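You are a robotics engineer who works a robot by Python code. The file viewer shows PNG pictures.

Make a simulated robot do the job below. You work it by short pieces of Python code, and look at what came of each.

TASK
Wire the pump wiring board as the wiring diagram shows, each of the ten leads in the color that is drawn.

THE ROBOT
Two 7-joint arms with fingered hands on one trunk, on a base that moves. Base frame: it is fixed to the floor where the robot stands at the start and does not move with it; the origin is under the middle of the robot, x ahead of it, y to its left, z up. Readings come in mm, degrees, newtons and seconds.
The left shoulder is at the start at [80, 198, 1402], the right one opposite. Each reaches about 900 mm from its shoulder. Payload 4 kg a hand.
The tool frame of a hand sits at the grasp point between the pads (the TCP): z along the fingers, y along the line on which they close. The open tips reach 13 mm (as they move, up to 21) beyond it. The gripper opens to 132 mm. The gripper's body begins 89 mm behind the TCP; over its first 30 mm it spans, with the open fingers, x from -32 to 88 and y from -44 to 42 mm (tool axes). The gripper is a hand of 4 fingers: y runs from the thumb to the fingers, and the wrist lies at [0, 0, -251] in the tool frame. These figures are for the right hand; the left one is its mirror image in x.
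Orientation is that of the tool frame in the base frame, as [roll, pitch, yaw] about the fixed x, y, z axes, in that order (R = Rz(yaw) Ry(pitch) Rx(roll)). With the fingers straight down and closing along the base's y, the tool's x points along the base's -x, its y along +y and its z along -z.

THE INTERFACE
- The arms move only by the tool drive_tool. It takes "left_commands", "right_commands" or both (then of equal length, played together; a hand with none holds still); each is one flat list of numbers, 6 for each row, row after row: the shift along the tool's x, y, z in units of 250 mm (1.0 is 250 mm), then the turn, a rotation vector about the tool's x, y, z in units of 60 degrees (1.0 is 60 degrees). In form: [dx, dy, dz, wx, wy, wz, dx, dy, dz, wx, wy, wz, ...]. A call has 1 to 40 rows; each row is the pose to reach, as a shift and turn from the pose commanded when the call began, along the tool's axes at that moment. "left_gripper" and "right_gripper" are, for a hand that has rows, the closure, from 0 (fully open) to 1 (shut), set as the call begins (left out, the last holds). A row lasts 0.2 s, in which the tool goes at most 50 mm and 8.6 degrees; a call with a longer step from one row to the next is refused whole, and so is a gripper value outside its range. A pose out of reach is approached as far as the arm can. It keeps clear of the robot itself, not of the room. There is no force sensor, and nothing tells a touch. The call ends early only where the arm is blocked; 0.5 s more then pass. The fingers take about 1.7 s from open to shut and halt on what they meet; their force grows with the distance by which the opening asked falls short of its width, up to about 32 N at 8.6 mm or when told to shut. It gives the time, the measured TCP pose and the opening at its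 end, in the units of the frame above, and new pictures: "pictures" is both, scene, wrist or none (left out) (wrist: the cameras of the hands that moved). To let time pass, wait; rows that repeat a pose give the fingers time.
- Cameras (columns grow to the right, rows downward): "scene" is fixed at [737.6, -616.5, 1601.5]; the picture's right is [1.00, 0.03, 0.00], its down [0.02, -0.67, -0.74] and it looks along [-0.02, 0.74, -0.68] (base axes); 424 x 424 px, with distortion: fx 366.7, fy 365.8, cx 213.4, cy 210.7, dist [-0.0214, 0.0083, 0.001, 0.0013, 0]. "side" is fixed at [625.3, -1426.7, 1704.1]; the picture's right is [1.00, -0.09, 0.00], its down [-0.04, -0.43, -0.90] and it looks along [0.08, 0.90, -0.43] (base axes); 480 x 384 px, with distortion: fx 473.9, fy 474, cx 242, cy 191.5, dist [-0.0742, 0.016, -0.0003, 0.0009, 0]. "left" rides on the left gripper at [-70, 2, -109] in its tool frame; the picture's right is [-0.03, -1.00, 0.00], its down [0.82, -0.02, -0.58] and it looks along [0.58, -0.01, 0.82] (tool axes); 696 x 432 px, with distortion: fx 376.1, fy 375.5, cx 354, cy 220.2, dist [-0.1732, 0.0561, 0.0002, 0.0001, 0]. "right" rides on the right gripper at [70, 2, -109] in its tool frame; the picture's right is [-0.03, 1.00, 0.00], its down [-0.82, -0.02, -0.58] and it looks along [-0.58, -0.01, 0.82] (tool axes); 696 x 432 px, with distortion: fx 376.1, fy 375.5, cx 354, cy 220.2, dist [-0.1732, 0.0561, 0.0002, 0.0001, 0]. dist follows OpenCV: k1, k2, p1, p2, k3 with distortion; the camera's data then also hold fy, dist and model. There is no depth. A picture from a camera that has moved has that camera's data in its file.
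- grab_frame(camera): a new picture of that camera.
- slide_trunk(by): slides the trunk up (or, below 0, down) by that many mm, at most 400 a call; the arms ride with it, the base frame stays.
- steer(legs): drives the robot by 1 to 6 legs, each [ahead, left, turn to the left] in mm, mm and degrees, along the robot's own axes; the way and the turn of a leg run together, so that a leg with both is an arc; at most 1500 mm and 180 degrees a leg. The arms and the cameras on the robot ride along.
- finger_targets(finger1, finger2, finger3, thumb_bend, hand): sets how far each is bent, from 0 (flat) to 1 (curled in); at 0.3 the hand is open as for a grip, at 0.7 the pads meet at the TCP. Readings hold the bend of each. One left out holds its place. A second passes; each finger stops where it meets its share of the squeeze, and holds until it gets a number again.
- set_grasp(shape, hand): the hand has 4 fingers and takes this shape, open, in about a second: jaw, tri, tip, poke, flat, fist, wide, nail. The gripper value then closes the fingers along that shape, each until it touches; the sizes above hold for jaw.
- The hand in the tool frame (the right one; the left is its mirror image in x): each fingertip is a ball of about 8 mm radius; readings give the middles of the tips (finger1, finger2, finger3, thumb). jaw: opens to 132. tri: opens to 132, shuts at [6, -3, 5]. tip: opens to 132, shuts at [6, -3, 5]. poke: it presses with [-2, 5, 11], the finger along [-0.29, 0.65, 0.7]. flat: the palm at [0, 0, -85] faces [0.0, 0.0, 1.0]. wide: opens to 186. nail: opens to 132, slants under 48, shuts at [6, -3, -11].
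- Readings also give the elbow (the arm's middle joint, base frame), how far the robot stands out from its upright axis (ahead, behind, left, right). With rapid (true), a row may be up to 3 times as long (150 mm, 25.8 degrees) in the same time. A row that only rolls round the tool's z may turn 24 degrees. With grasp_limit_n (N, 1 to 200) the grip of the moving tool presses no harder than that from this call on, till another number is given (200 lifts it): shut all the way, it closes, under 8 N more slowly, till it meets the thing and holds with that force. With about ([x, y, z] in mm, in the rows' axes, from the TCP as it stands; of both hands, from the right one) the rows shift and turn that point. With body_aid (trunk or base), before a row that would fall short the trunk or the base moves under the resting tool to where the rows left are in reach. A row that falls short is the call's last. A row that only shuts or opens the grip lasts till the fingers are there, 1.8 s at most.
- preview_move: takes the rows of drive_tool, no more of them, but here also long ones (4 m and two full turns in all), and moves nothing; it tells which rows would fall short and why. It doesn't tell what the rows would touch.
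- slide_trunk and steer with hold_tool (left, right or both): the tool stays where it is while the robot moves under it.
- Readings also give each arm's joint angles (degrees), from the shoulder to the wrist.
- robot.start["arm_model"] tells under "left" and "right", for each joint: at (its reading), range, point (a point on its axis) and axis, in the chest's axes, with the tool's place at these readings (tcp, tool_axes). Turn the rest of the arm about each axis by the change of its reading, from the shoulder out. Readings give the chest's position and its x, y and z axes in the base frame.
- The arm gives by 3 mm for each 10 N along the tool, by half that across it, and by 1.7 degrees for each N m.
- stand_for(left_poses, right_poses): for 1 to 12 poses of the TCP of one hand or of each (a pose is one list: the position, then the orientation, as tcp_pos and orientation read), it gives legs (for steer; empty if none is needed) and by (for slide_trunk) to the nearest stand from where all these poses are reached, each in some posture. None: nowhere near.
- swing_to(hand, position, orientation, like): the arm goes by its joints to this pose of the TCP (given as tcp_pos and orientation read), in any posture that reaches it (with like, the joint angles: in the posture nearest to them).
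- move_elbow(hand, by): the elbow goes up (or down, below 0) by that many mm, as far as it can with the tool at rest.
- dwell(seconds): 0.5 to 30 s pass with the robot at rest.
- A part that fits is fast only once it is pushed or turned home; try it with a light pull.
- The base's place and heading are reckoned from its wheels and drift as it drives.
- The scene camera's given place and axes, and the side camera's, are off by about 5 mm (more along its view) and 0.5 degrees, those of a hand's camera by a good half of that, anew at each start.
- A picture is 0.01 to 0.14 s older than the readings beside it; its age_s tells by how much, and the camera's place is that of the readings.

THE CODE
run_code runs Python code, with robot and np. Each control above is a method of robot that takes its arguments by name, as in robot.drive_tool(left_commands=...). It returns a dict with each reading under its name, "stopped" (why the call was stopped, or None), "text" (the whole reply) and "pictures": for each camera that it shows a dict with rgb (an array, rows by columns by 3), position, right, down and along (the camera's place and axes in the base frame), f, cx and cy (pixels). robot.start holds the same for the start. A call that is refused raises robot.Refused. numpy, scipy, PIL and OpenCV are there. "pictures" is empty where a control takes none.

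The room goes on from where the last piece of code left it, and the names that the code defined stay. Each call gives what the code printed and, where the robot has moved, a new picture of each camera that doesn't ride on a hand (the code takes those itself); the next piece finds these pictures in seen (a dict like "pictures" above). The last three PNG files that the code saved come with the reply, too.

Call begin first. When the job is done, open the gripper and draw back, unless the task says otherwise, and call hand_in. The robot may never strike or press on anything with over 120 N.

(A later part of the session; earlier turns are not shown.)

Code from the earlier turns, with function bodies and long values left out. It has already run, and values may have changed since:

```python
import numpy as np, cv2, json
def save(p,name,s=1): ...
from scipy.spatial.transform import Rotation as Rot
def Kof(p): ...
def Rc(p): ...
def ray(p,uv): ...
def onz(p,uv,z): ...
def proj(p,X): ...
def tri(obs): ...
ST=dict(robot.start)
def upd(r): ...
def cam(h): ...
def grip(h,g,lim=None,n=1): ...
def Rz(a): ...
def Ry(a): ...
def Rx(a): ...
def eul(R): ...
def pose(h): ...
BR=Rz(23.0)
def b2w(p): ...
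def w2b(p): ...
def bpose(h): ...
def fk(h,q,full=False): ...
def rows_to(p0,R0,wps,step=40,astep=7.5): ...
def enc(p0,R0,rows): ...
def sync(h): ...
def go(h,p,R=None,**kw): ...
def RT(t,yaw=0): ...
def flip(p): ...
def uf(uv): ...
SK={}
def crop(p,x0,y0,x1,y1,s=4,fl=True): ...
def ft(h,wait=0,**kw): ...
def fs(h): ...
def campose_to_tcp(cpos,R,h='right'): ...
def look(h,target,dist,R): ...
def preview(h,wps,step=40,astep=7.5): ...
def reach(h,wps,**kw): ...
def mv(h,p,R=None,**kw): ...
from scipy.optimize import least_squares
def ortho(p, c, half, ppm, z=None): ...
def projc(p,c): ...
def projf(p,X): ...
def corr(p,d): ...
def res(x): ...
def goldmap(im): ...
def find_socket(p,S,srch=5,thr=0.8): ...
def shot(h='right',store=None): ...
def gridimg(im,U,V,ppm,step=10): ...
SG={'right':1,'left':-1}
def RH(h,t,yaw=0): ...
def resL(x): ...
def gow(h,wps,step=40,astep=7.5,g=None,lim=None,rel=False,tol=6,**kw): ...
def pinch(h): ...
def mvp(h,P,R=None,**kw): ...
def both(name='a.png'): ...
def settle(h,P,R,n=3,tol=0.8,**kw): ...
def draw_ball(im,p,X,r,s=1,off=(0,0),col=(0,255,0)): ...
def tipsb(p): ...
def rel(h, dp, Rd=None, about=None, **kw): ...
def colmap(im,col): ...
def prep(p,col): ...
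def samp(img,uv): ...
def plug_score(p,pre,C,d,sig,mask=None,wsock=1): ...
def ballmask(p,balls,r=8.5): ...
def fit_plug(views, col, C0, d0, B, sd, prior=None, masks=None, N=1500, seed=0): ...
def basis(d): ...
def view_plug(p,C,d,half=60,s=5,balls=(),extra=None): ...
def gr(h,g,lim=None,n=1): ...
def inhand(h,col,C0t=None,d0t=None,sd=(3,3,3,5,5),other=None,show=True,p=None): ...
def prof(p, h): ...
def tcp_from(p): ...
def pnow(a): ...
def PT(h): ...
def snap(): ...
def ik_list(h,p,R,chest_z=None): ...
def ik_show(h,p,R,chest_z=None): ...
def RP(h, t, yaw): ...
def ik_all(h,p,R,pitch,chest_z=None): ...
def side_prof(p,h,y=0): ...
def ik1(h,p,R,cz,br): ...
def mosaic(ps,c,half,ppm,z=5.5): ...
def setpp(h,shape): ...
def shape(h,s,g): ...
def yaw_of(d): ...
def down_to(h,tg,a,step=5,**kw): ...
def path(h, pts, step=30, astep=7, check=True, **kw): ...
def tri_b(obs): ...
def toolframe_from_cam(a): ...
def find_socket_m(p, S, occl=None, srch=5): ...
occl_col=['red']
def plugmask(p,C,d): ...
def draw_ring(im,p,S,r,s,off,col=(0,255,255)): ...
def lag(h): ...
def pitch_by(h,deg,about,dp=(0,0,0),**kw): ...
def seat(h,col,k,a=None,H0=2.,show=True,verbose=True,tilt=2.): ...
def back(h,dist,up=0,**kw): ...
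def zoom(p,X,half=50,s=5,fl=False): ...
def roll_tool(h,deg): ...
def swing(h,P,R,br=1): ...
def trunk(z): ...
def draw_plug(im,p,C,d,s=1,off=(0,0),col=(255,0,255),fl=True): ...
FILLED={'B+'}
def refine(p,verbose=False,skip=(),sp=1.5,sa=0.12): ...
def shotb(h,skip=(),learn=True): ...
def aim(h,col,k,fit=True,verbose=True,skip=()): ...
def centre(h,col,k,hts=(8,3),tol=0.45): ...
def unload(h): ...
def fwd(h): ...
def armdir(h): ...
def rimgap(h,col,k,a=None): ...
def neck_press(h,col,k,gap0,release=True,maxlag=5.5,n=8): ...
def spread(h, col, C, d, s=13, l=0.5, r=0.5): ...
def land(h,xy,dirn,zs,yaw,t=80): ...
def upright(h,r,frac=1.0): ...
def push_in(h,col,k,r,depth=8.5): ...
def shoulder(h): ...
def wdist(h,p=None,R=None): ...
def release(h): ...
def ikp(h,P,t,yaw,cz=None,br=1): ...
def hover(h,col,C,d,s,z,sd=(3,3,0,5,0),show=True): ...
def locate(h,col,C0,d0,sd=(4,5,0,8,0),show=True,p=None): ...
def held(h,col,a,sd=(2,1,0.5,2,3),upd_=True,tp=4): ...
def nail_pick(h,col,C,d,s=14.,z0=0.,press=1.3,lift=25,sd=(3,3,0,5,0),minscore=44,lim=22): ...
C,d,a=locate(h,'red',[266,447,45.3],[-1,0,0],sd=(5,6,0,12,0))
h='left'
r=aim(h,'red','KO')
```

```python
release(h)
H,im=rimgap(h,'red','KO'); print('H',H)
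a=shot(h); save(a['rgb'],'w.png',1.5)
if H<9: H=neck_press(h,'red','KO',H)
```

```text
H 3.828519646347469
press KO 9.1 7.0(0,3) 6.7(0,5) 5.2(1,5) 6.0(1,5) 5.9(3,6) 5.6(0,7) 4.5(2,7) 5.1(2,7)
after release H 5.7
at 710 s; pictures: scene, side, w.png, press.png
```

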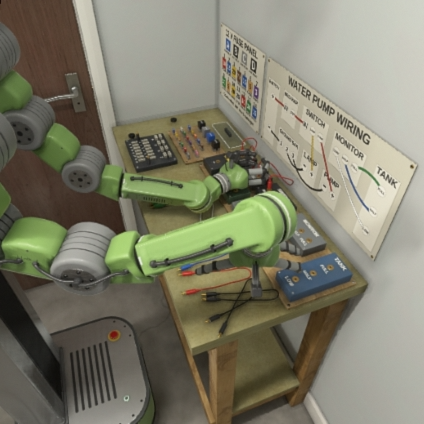

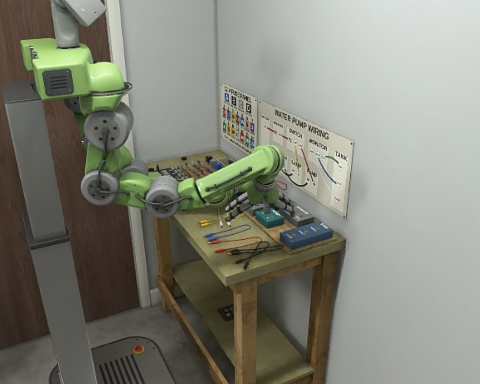

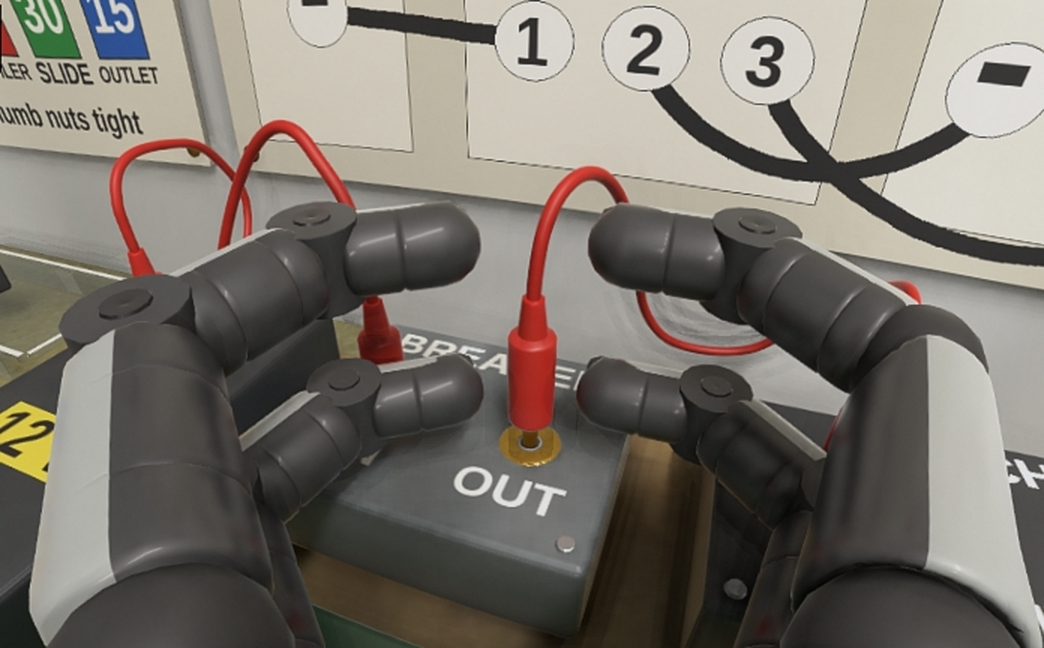

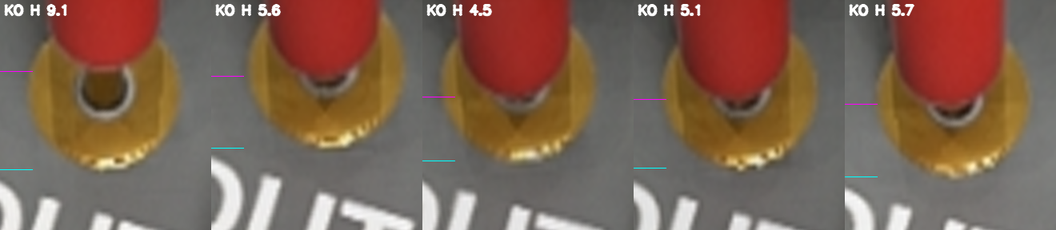

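```python
a=shotb(h,skip=('KO',),learn=False); occl_col[0]='red'
C,d,s=fit_plug([a],'red',SK['KO']+[0,0,5],np.array([0,0,-1.]),np.array([[1,0,0],[0,1,0],[0,0,1],[1,0,0],[0,1,0]]),(0.5,0.7,2,2,2),masks=[ballmask(a,tipsb(a))],N=700)
print(C-SK['KO'],d,s, lag(h))
save(a['rgb'],'w.png',1.5)
H=neck_press(h,'red','KO',5.0,maxlag=8)
a=shot(h); save(a['rgb'],'w2.png',1.5)
```

```text
[-0.97 -0.37  5.03] [-0.07 -0.08 -1.  ] 51.03847760797879 (array([-0.83, -0.04,  0.69]), array([0.16, 0.01, 0.1 ]))
press KO 6.2 6.1(0,4) 6.0(0,7) 4.7(2,8) 5.3(1,8) 4.5(2,9) 4.5(1,9) 4.3(1,8) 4.6(1,9)
after release H 4.6
at 724 s; pictures: scene, side, w.png, press.png, w2.png
```

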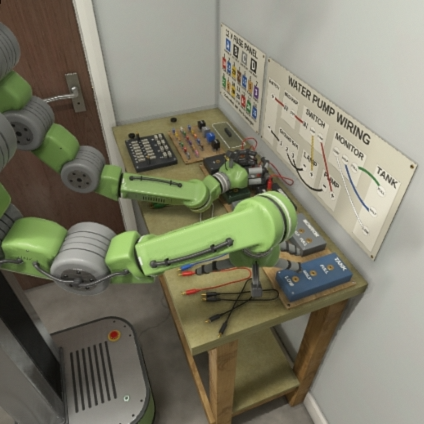

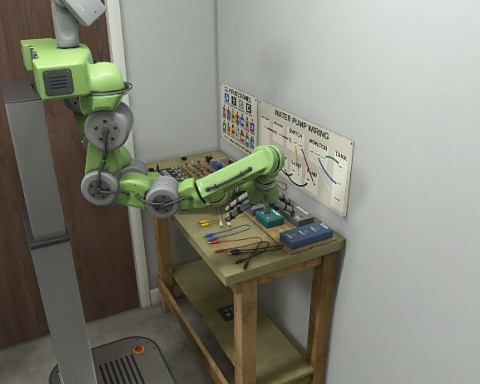

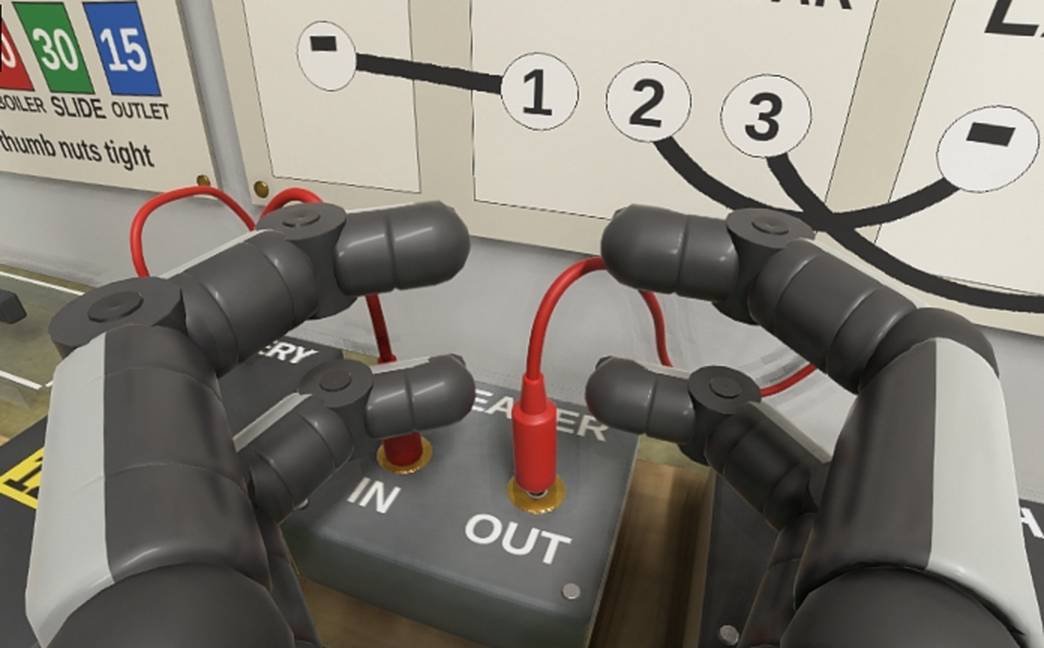

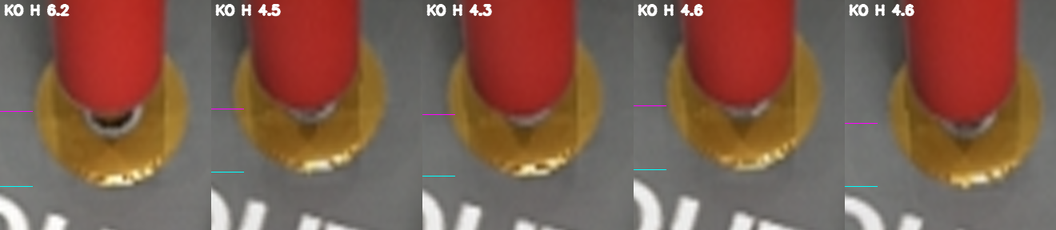

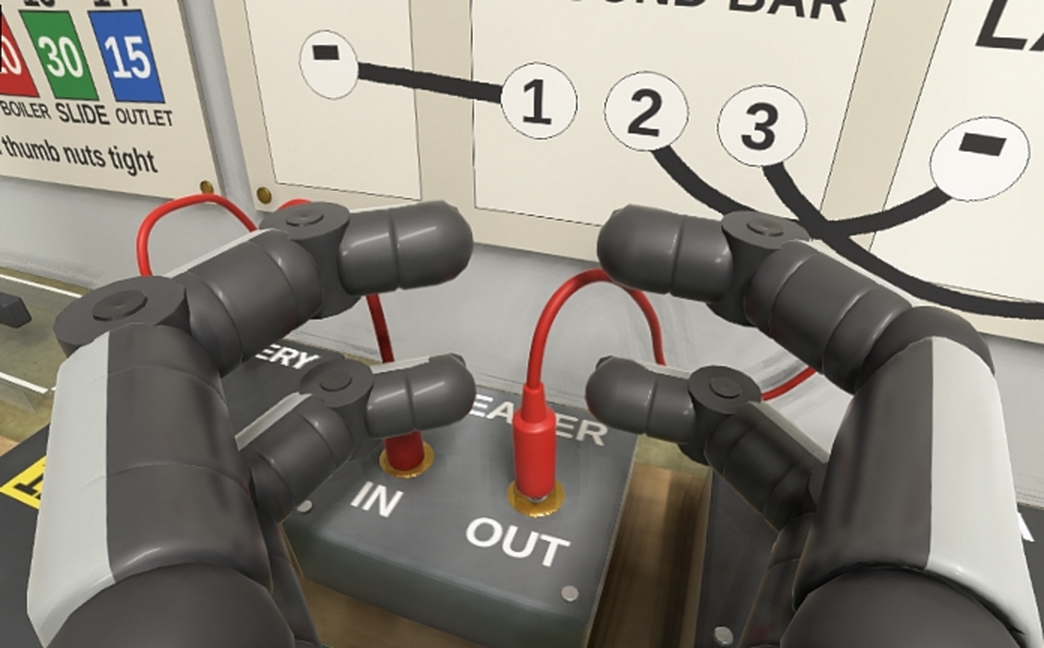

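```python
def neck_grip(h,col,k,gap0,up=34.5):
    pp,RR=toolframe_from_cam(shotb(h,skip=(k,),learn=False)); C=SK[k]+[0,0,gap0]
    tgt=np.array([-(18+up)*SG[h],0,-10.5]); Ct=RR.T@(C-pp); dv=RR@(Ct-tgt)
    if dv[2]>0: rel(h,[0,0,dv[2]],step=8); dv[2]=0
    rel(h,dv,step=8)
    a=shotb(h,skip=(k,),learn=False); pp,RR=toolframe_from_cam(a); occl_col[0]=col
    S,err=find_socket_m(a,SK[k],plugmask(a,C,np.array([0,0,-1.])))
    if S is not None and err<0.06: C=S+[0,0,gap0]
    dv=RR@(RR.T@(C-pp)-tgt)
    if np.linalg.norm(dv)>0.6: rel(h,dv,step=3)
    gr(h,1.0,lim=25); upd(robot.dwell(seconds=0.5))
neck_grip(h,'red','KO',4.5)
e=armdir(h); sd_=np.cross([0,0,1],e); B_=np.array([e,sd_,[0,0,1]]); P0=pinch(h); L0=lag(h)[0]; print('L0',B_@L0, 'e',e)
a0=shot(h); cur=np.zeros(3)
for tgt in [(0,0,-2),(-1,0,-4),(-2,0,-6),(-3,0,-8),(-4.5,0,-8),(-6,0,-8),(-7.5,0,-8),(-5,-2,-8),(-5,2,-8),(-3,0,-8),(-1,0,-8)]:
    tgt=np.array(tgt,float); rel(h,B_.T@(tgt-cur),step=1,tol=15); cur=tgt
    H,im=rimgap(h,'red','KO'); print(tgt,'moved',B_@(pinch(h)-P0),'lag',B_@lag(h)[0],'H %.1f'%H)
a=shot(h); save(np.vstack([a0['rgb'],a['rgb']]),'w.png',1.5)
unload(h)
```

```text
L0 [-0.41 -1.85  3.91] e [ 0.99 -0.12  0.  ]
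[ 0.  0. -2.] moved [-0.53  0.3  -0.62] lag [-0.94 -1.55  5.3 ] H 6.1
[-1.  0. -4.] moved [-0.49  0.29 -2.84] lag [ 0.1  -1.56  5.08] H 6.3
[-2.  0. -6.] moved [-1.36  2.29 -3.74] lag [0.24 0.44 6.18] H 6.1
[-3.  0. -8.] moved [-2.9  -0.2  -4.31] lag [-0.31 -2.05  7.61] H 5.5
[-4.5  0.  -8. ] moved [-3.48 -0.4  -3.39] lag [ 0.61 -2.25  8.53] H 4.5
[-6.  0. -8.] moved [-6.17  1.1  -3.19] lag [-0.58 -0.75  8.73] H 4.2
[-7.5  0.  -8. ] moved [-4.84  1.16 -3.62] lag [ 2.25 -0.69  8.29] H 4.0
[-5. -2. -8.] moved [-4.37  0.2  -4.79] lag [0.22 0.35 7.12] H 4.2
[-5.  2. -8.] moved [-3.16  1.14 -3.07] lag [ 1.44 -2.71  8.84] H 4.5
[-3.  0. -8.] moved [-2.73  1.03 -3.85] lag [-0.13 -0.82  8.06] H 4.4
[-1.  0. -8.] moved [-0.88  0.54 -4.97] lag [-0.28 -1.31  6.94] H 4.3
at 738 s; pictures: scene, side, w.png
```

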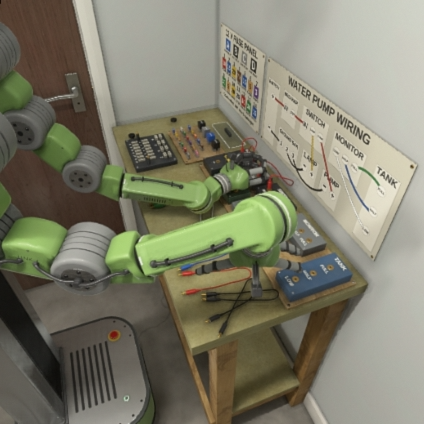

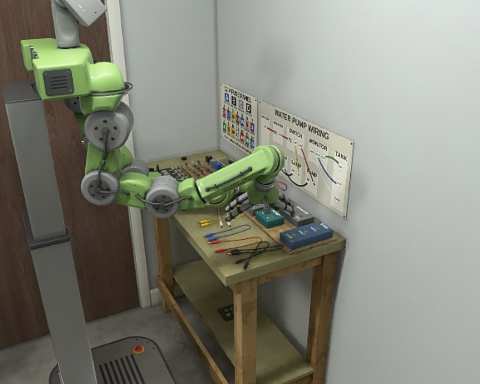

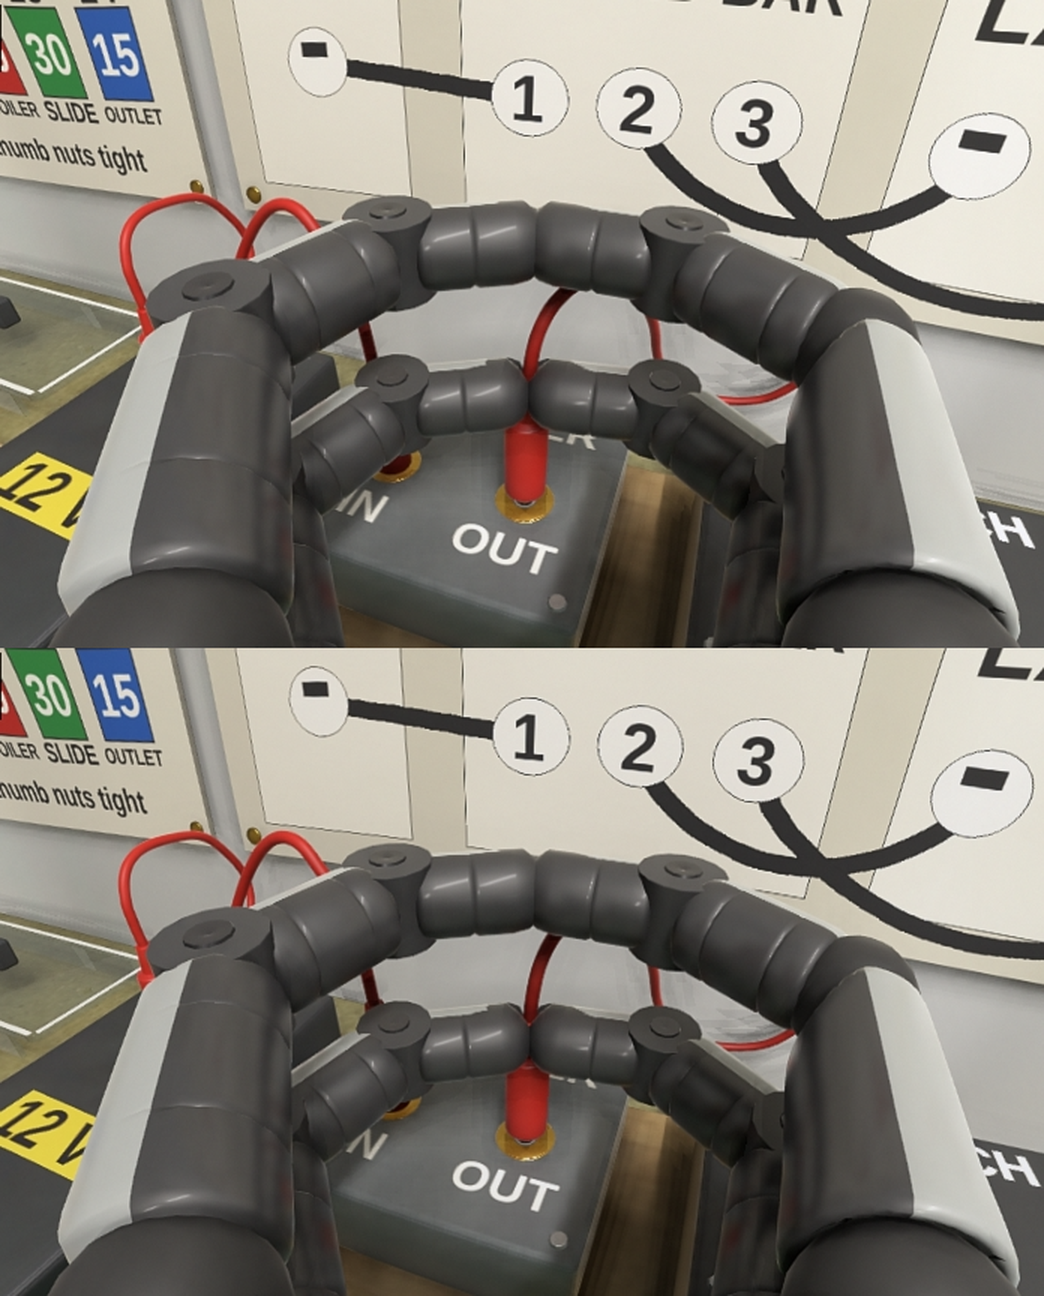

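```python
def tipst(h):
    a=shot(h); return a['tips']
print([k for k in ST if k.startswith('left')]); print(np.round(tipst(h),1), ST['left_opening'] if 'left_opening' in ST else '')
gr(h,0.82,lim=200); upd(robot.dwell(seconds=0.5))
a=shotb(h,skip=('KO',),learn=False); pp,RR=toolframe_from_cam(a)
print('sock in tool',RR.T@(SK['KO']-pp), 'lag',lag(h), wdist(h), ST['left_joint angles'])
# view from the right wrist camera
b=shot('right'); save(b['rgb'],'r.png',1.5)
save(a['rgb'],'w.png',1.5)
```

```text
['left_tcp_pos', 'left_orientation', 'left_finger_gap', 'left_shape', 'left_bend', 'left_fingertips', 'left_joint angles', 'left_elbow', "left joints allow a turn about the tool's z of", 'left hand out of reach, approached as far as the arm can']
[[-18.4   5.9  -9.3]
 [ 18.4   7.3 -11.2]
 [ 18.4  -6.7 -10.5]
 [-17.6  -5.5  -9.4]] 
sock in tool [55.91  0.82 -8.28] lag (array([-1.78, -0.05,  0.47]), array([ 0.19, -0.08,  0.1 ])) 591.4273223460604 [-20.4, 13.6, 11.5, 52.9, 59.8, 48.4, 8.4]
at 740 s; pictures: scene, side, r.png, w.png
```

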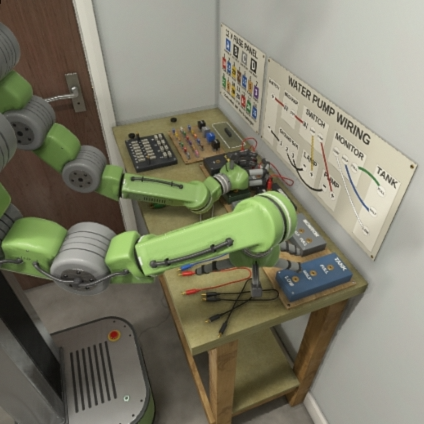

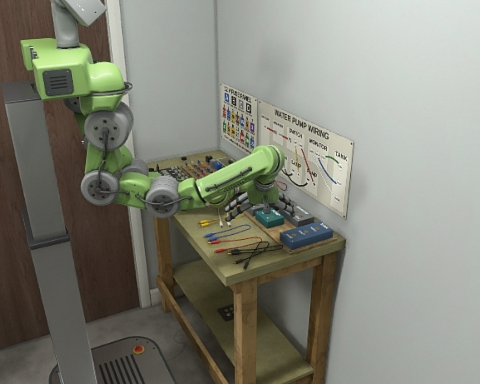

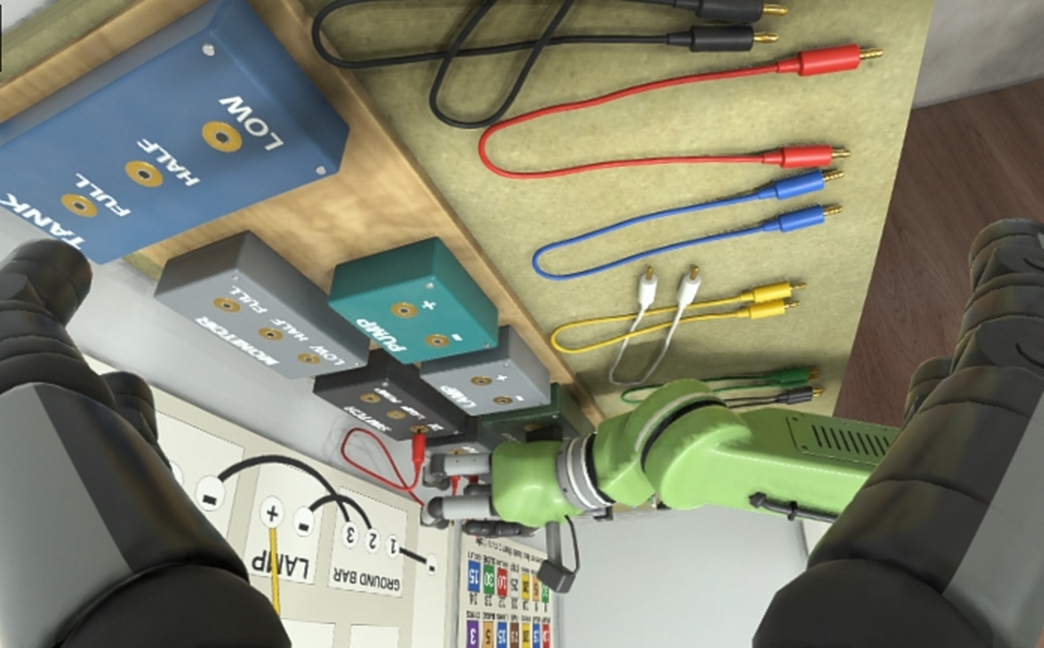

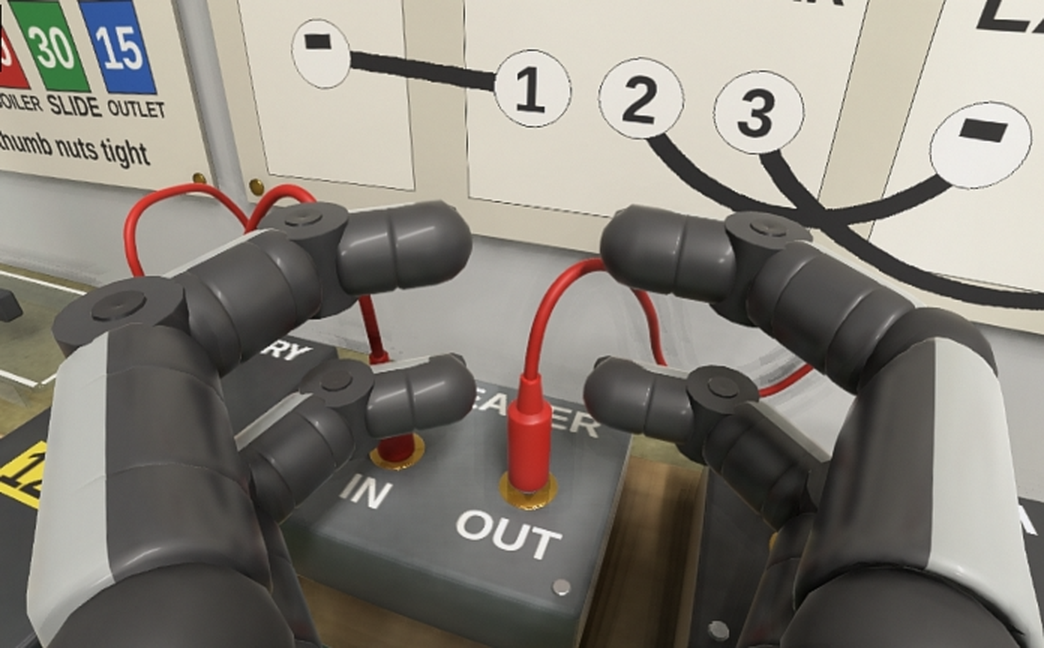

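```python
def neck_grip(h,col,k,gap0,up=34.5,zt=-10.5):
    pp,RR=toolframe_from_cam(shotb(h,skip=(k,),learn=False)); C=SK[k]+[0,0,gap0]
    tgt=np.array([-(18+up)*SG[h],0,zt]); Ct=RR.T@(C-pp); dv=RR@(Ct-tgt)
    if dv[2]>0: rel(h,[0,0,dv[2]],step=8); dv[2]=0
    rel(h,dv,step=8)
    a=shotb(h,skip=(k,),learn=False); pp,RR=toolframe_from_cam(a); occl_col[0]=col
    S,err=find_socket_m(a,SK[k],plugmask(a,C,np.array([0,0,-1.])))
    if S is not None and err<0.06: C=S+[0,0,gap0]
    dv=RR@(RR.T@(C-pp)-tgt); print('corr',dv,err)
    if np.linalg.norm(dv)>0.6: rel(h,dv,step=3)
    L=lag(h)[0]; gr(h,1.0,lim=25); upd(robot.dwell(seconds=0.5)); print('lag before/after grip',L,lag(h)[0])
neck_grip(h,'red','KO',4,up=29,zt=-11.5)
e=armdir(h); sd_=np.cross([0,0,1],e); B_=np.array([e,sd_,[0,0,1]]); P0=pinch(h); L0=lag(h)[0]; print('L0',B_@L0,tipst(h))
a0=shot(h); cur=np.zeros(3)
for tgt in [(-1,0,-3),(-2.5,0,-6),(-4,0,-8),(-5,0,-10),(-6,0,-12),(-7,0,-13)]:
    tgt=np.array(tgt,float); rel(h,B_.T@(tgt-cur),step=1,tol=18); cur=tgt
    H,im=rimgap(h,'red','KO'); L=B_@lag(h)[0]; print(tgt,'moved',B_@(pinch(h)-P0),'lag',L,'H %.1f'%H)
    if H<0.9 or L[2]>12: break
a=shot(h); print(a['tips']); save(np.vstack([a0['rgb'],a['rgb']]),'w.png',1.5)
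unload(h)
```

```text
corr [-0.27 -0.1   0.76] 0.010476794093847275
lag before/after grip [-0.7  -1.06  2.02] [ 0.92 -1.67  2.68]
L0 [ 1.11 -1.56  2.68] [[-18.    4.2 -12. ]
 [ 17.5   8.4 -13.1]
 [ 18.1  -7.2 -12.2]
 [-17.9  -5.  -12.1]]
[-1.  0. -3.] moved [-0.4  -0.01 -0.2 ] lag [ 1.71 -1.57  5.48] H 3.1
[-2.5  0.  -6. ] moved [-2.65  0.16 -0.85] lag [ 0.96 -1.39  7.83] H 2.7
[-4.  0. -8.] moved [-3.23 -0.65  0.73] lag [ 1.88 -2.2  11.42] H 2.9
[ -5.   0. -10.] moved [-3.49 -1.06  0.3 ] lag [ 2.62 -2.62 12.98] H 2.6
[[-18.    4.2 -12. ]
 [ 18.1   7.7 -11. ]
 [ 17.8  -8.  -12.3]
 [-17.9  -5.  -12.1]]
at 749 s; pictures: scene, side, w.png
```

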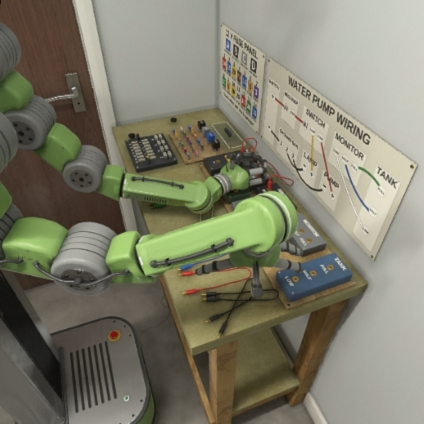

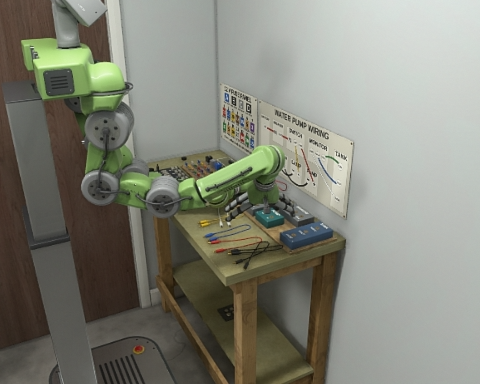

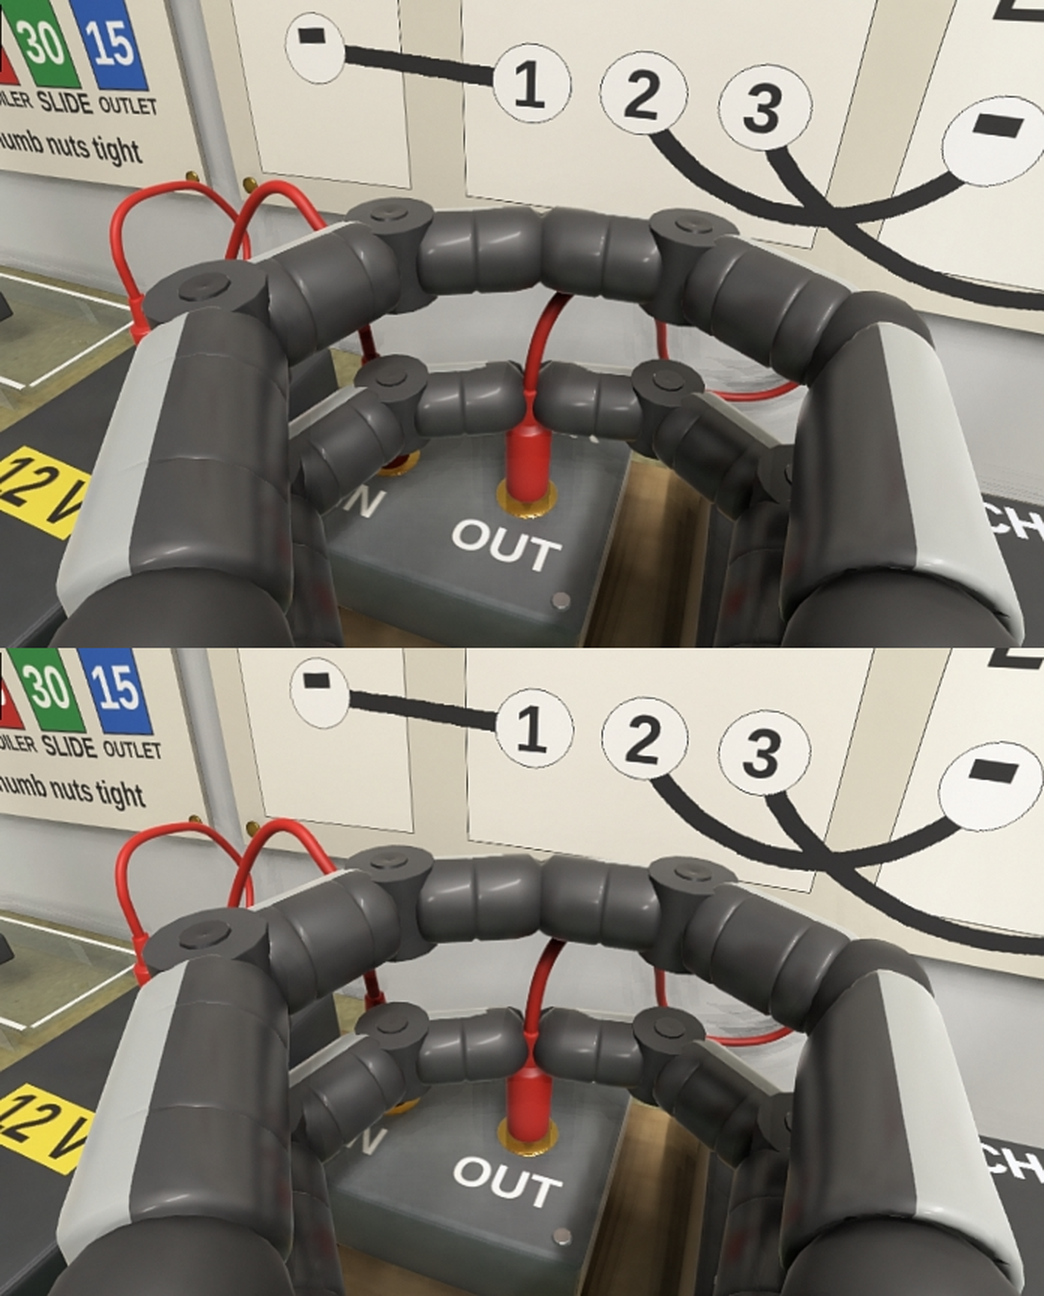

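```python
gr(h,0.8,lim=200); upd(robot.dwell(seconds=0.5))
print(rimgap(h,'red','KO')[0], rimgap(h,'red','KI')[0])
back(h,40,0,step=8)
a=shotb(h,skip=('KO',),learn=False); occl_col[0]='red'
ims=[]
for k in ['KI','KO']:
    C,d,s=fit_plug([a],'red',SK[k]+[0,0,2],np.array([0,0,-1.]),np.array([[1,0,0],[0,1,0],[0,0,1],[1,0,0],[0,1,0]]),(0.3,0.7,2,1,2),masks=[ballmask(a,tipsb(a))],N=700)
    H,im=rimgap(h,'red',k,a); ims.append(im); print(k,C-SK[k],d,s,H)
save(a['rgb'],'w.png',2); save(np.hstack(ims),'g.png',1.5)
```

```text
1.3393826054332991 0.6434156471358206
KI [ 0.09 -0.36  1.25] [ 0.   -0.01 -1.  ] 51.75638366299858 4.344047824751992
KO [ 0.42 -0.3   3.97] [ 0.03 -0.02 -1.  ] 52.40339755585767 3.20653999846634
at 753 s; pictures: scene, side, w.png, g.png
```

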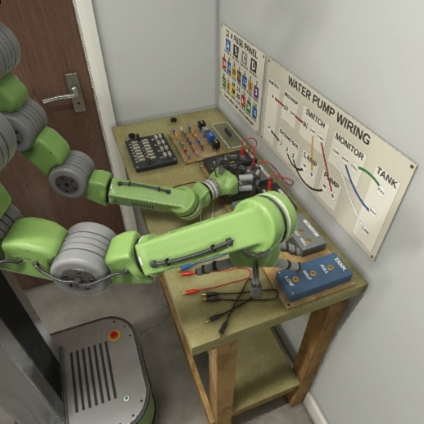

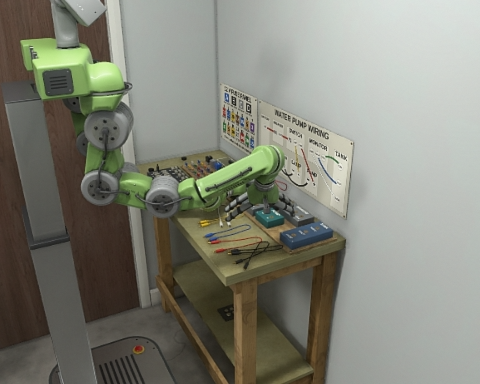

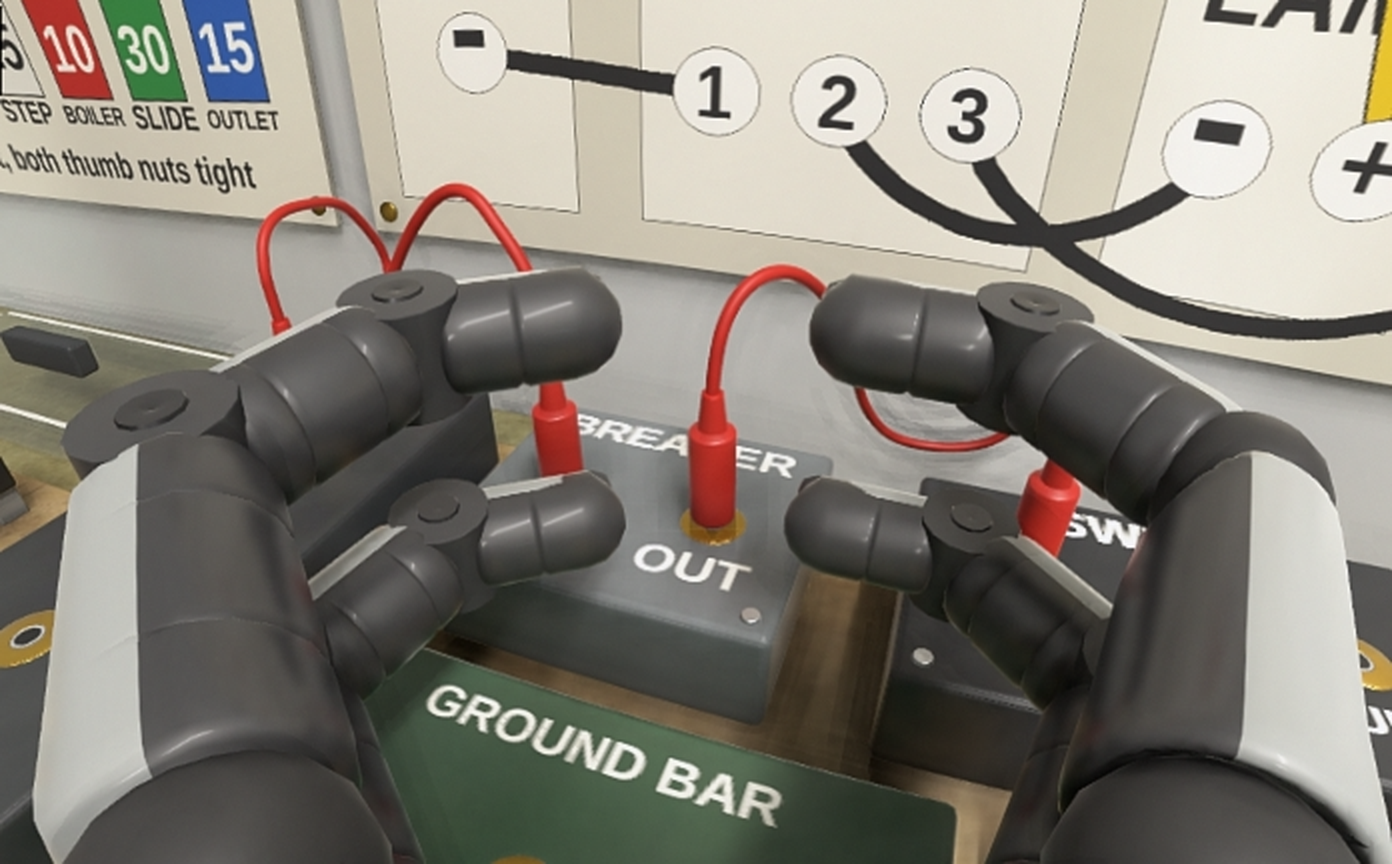

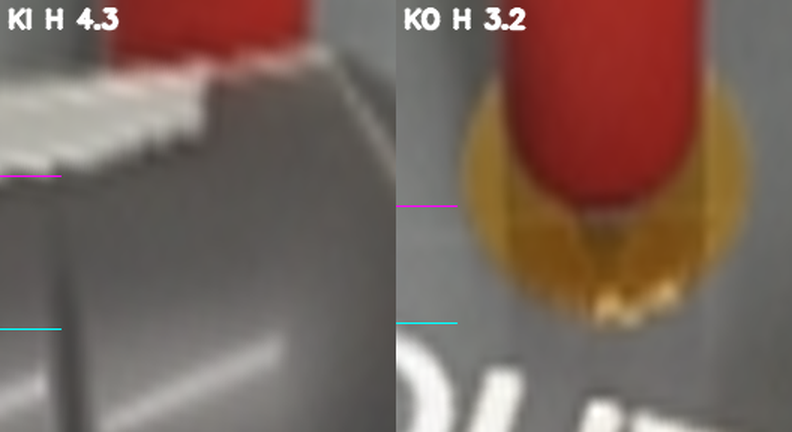

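```python
import inspect
def gray(a): return cv2.cvtColor(a['rgb'],cv2.COLOR_RGB2GRAY)
def odo_init(a,k,col):
    g=gray(a); m=np.zeros(g.shape,np.uint8); m[8:122,20:676]=255
    uv=cv2.goodFeaturesToTrack(g,120,0.03,8,mask=m,blockSize=5).reshape(-1,2); cp=w2b(a['position'])
    def rays(uv): return np.array([BR.T@ray(a,*q) for q in uv]) if False else undist_rays(a,uv)@BR
    D=rays(uv); X=cp+D*((463-cp[0])/D[:,0])[:,None]; ok=X[:,2]>60; uv,X=uv[ok],X[ok]
    m=np.zeros(g.shape,np.uint8); m[305:424,245:440]=255; m[:345,325:382]=0; m[300:345,405:]=0
    u2=cv2.goodFeaturesToTrack(g,60,0.02,5,mask=m,blockSize=3).reshape(-1,2); D=rays(u2); X2=cp+D*((39.8-cp[2])/D[:,2])[:,None]
    ok=(np.abs(X2[:,0]-SK[k][0])<33)&(np.abs(X2[:,1]-SK[k][1])<36)&(u2[:,0]<410); u2,X2=u2[ok],X2[ok]
    pp,RR=toolframe_from_cam(a); P=pp+RR@np.array([-18.*SG[a['h']],0,-11])
    return dict(a=a,g=g,uv=np.vstack([uv,u2]).astype(np.float32),X=np.vstack([X,X2]),nw=len(uv),P=P,last=None)
def undist_rays(a,uv):
    # invert projc numerically
    xy=np.c_[(uv[:,0]-a['cx'])/a['f'],(uv[:,1]-a['cy'])/a['f']].astype(float)
    for _ in range(12): xy+=(uv-projc(a,np.c_[xy,np.ones(len(xy))]))/a['f']
    D=np.c_[xy,np.ones(len(xy))]@Rc(a).T; return D/np.linalg.norm(D,axis=1)[:,None]
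def odo(o,b):
    init=o['uv'].copy() if o['last'] is None else o['last'].copy()
    g=gray(b); g=np.clip(g*(o['g'][:120].mean()/g[:120].mean()),0,255).astype(np.uint8)
    u,st,er=cv2.calcOpticalFlowPyrLK(o['g'],g,o['uv'].reshape(-1,1,2),init.reshape(-1,1,2),winSize=(13,13),maxLevel=2,flags=cv2.OPTFLOW_USE_INITIAL_FLOW)
    u=u.reshape(-1,2); ok=(st.ravel()>0)&(er.ravel()<14); a=o['a']; P=o['P']
    def pr(x): return projf(a,b2w(P+(o['X']-P-x[:3])@Rot.from_rotvec(np.radians(x[3:])).as_matrix()))
    w=np.r_[np.ones(o['nw']),1.5*np.ones(len(u)-o['nw'])][:,None]
    s=least_squares(lambda x: np.r_[((pr(x)-u)*w/0.2)[ok].ravel(),x[3:]/0.4],np.zeros(6),loss='soft_l1')
    s=least_squares(lambda x: np.r_[((pr(x)-u)*w/0.2)[ok].ravel(),x[3:]/0.4],s.x,loss='cauchy')
    o['last']=pr(s.x).astype(np.float32); r=np.linalg.norm(o['last']-u,axis=1); o['q']=(int((ok&(r<0.6))[:o['nw']].sum()),int((ok&(r<0.6))[o['nw']:].sum()))
    return s.x
def vpress(h,col,k,maxlag=8,n=12,dith=0.5,off=(0,0),verbose=True):
    a0=shotb(h,skip=(k,),learn=False); o=odo_init(a0,k,col); e=armdir(h); sd_=np.cross([0,0,1],e); B_=np.array([e,sd_,[0,0,1]])
    cmd=np.zeros(3); x=np.zeros(3); zs=[]; ims=[rimgap(h,col,k,a0)[1]]; good=0
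    for i in range(n):
        load=x[2]-cmd[2]; tg=np.array(off)+dith*np.array([(0,0),(0,0),(0,0),(1,0),(-1,0),(0,1),(0,-1),(1.5,0),(-1.5,0),(0,1.5),(0,-1.5),(0,0)][i%12])
        d=np.r_[(tg-x[:2])*0.9,-np.clip(maxlag-load,-1,2)]; cmd=cmd+d; rel(h,B_.T@d,step=1,tol=18)
        b=shotb(h,skip=(k,),learn=False); X=odo(o,b); x=B_@X[:3]; H,im=rimgap(h,col,k,b); ims.append(im); zs.append(x[2])
        if verbose: print('cmd',np.round(cmd,1),'moved',np.round(x,2),'rot',np.round(X[3:],1),o['q'],'H %.1f'%H)
        good=good+1 if H<1.3 else 0
        if good>=2 and x[2]-cmd[2]>4 and abs(zs[-1]-zs[-2])<0.4: break
    save(np.vstack([a0['rgb'],b['rgb']]),'w.png',1.3); save(np.hstack(ims[:1]+ims[1:][-4:]),'press.png',0.8)
    rel(h,B_.T@((x-cmd)*[1,1,1]),step=2,tol=18); return H
neck_grip(h,'red','KO',3,up=29,zt=-11.5)
H=vpress(h,'red','KO')
```

```text
corr [ 0.34 -0.55 -0.36] 0.010740239173173904
lag before/after grip [-1.48  0.44  1.76] [-2.38 -1.68  1.25]
cmd [ 0.  0. -2.] moved [ 0.61  0.11 -0.06] rot [ 0.  -0.1 -0. ] (83, 24) H 3.9
cmd [-0.5 -0.1 -4. ] moved [ 0.36 -0.23 -0.15] rot [ 0.1 -0.2  0. ] (84, 23) H 3.9
cmd [-0.9  0.1 -6. ] moved [ 0.27 -0.47 -2.16] rot [ 0.  -0.2  0. ] (80, 20) H 1.3
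cmd [-0.7  0.5 -8. ] moved [ 0.41 -0.12 -2.88] rot [-0.  -0.3  0. ] (80, 20) H 1.0
cmd [ -1.5   0.6 -10. ] moved [ 0.52 -0.09 -2.94] rot [-0.1 -0.3  0. ] (80, 22) H 1.0
at 762 s; pictures: scene, side, w.png, press.png
```

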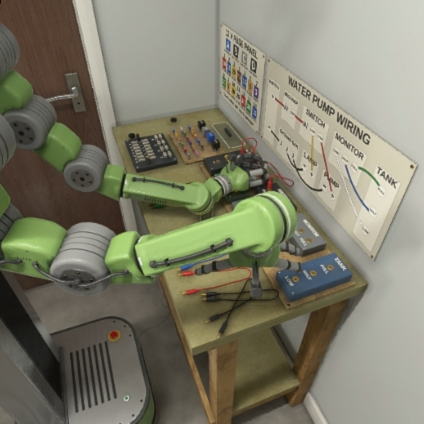

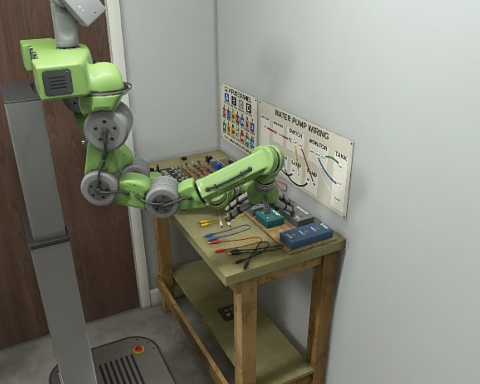

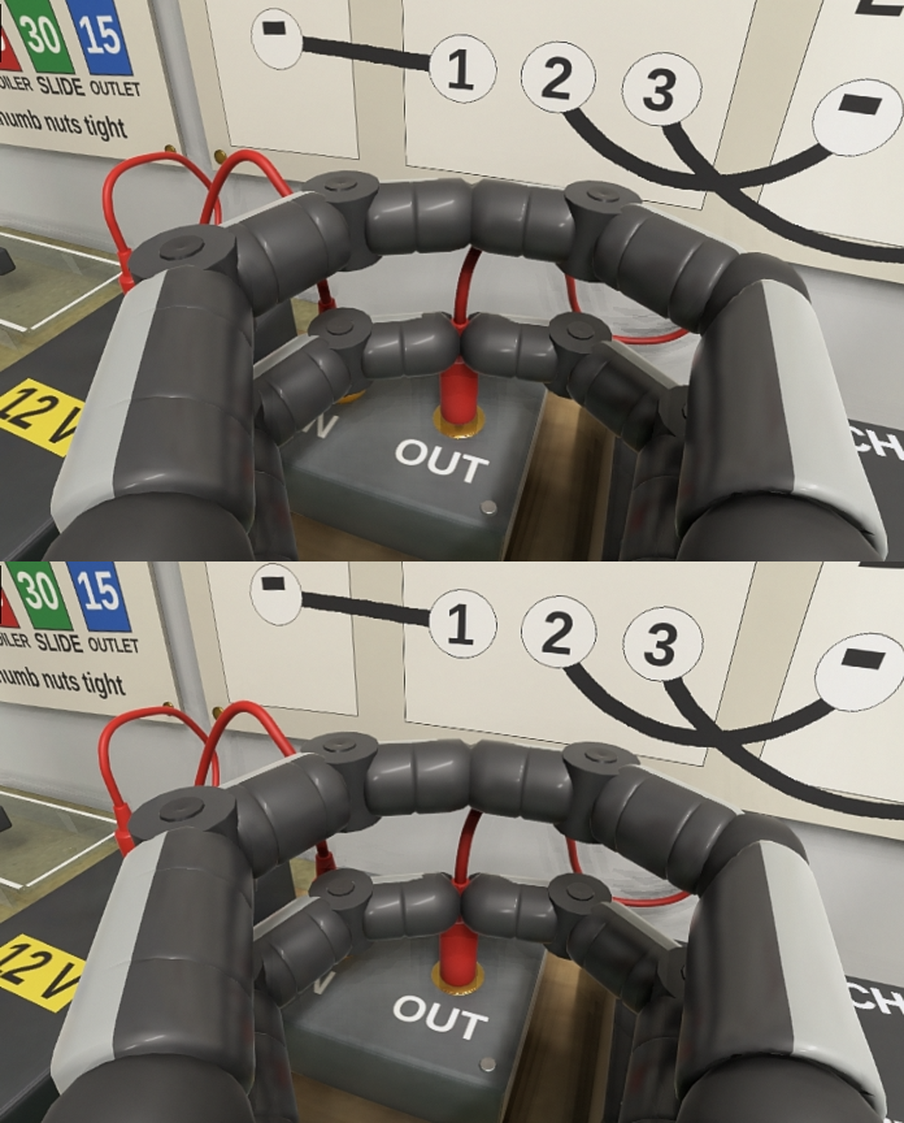

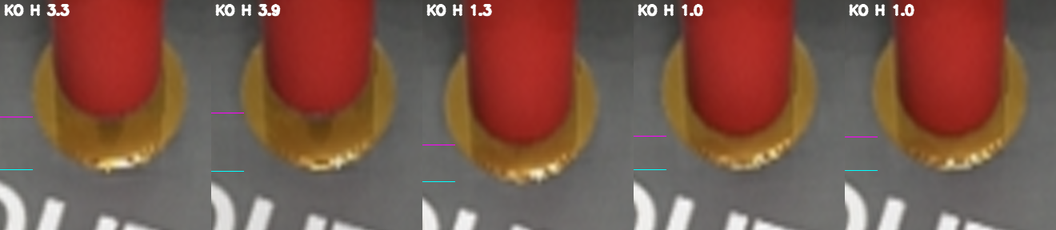

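```python
gr(h,0.8,lim=200); upd(robot.dwell(seconds=0.5)); print('KO',rimgap(h,'red','KO')[0]); FILLED.add('KO')
back(h,48,5,step=8)
print(ikp(h,(330,373,95),90,3), pinch(h))
P=pinch(h); ok=path(h,[((P[0]-8,P[1]-20,98),90,12),((326,372,98),90,5)],step=15)
a=shotb(h,skip=('SI',)); save(a['rgb'],'w.png',1.5); print(rimgap(h,'red','SI',a)[0], wdist(h), a['nsock'], a['sh'])
```

```text
KO 0.906372282271499
pit -25..-5 j5 40..72 j6 42..32 j7 34..2 [328.45 428.75  74.51]
6.1741949960664515 537.5645583907299 0 [ 1.36 -0.74  0.95]
at 768 s; pictures: scene, side, w.png
```

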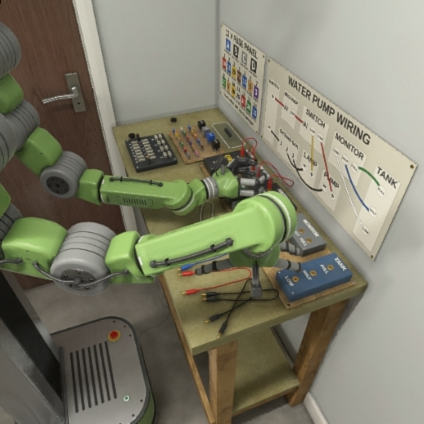

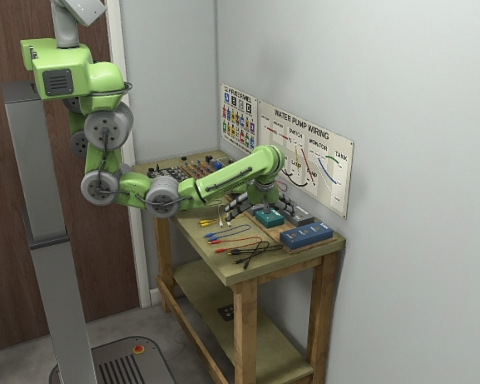

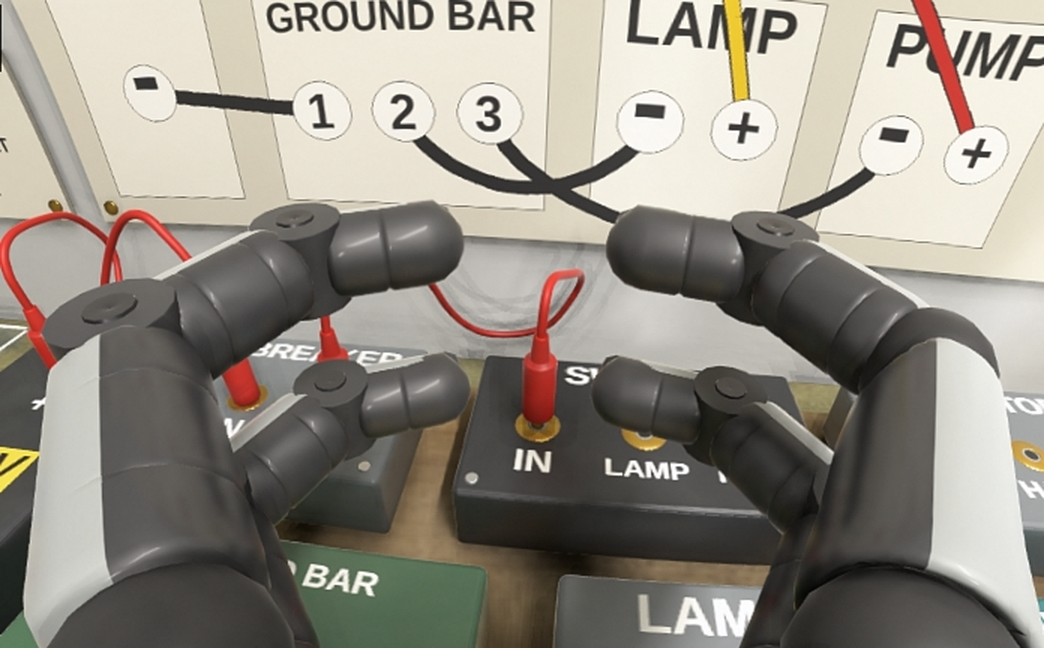

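```python
neck_grip(h,'red','SI',6.2,up=29,zt=-11.5)
H=vpress(h,'red','SI')
```

```text
corr [-0.31 -0.06  1.63] 0.02281533181667328
lag before/after grip [0.51 1.37 0.97] [1.28 0.98 1.52]
cmd [ 0.  0. -2.] moved [-0.09 -0.05 -0.02] rot [-0. -0. -0.] (68, 16) H 4.3
cmd [ 0.1  0.  -4. ] moved [ 0.5  -0.47 -0.05] rot [-0.  -0.1 -0. ] (61, 16) H 4.5
cmd [-0.4  0.5 -6. ] moved [ 0.5  -0.38 -0.27] rot [-0.  -0.2 -0. ] (64, 16) H 4.6
cmd [-0.4  0.8 -8. ] moved [ 1.1  -0.34 -0.35] rot [-0.1 -0.2 -0. ] (64, 16) H 4.6
cmd [-1.8  1.1 -8.4] moved [-0.03  0.39 -0.79] rot [-0.1 -0.3 -0. ] (68, 16) H 4.6
cmd [-1.8  1.2 -8.8] moved [ 0.01  0.21 -0.66] rot [-0.2 -0.3  0. ] (64, 15) H 4.5
cmd [-1.8  0.6 -8.7] moved [-0.61 -0.09 -0.66] rot [-0.1 -0.2 -0. ] (65, 15) H 3.8
cmd [-0.6  0.7 -8.7] moved [ 0.52 -0.79 -0.78] rot [-0.1 -0.4 -0. ] (67, 15) H 4.2
cmd [-1.7  1.4 -8.8] moved [-0.57  0.1  -0.73] rot [-0.1 -0.2 -0. ] (67, 16) H 3.4
cmd [-1.2  2.  -8.7] moved [-0.19  0.3  -0.86] rot [-0.2 -0.4 -0. ] (67, 15) H 3.7
cmd [-1.   1.  -8.9] moved [-0.23  0.06 -0.78] rot [-0.2 -0.3  0. ] (64, 14) H 3.8
cmd [-0.8  1.  -8.8] moved [-0.1   0.15 -0.65] rot [-0.2 -0.2 -0. ] (63, 16) H 4.0
at 781 s; pictures: scene, side, w.png, press.png
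```

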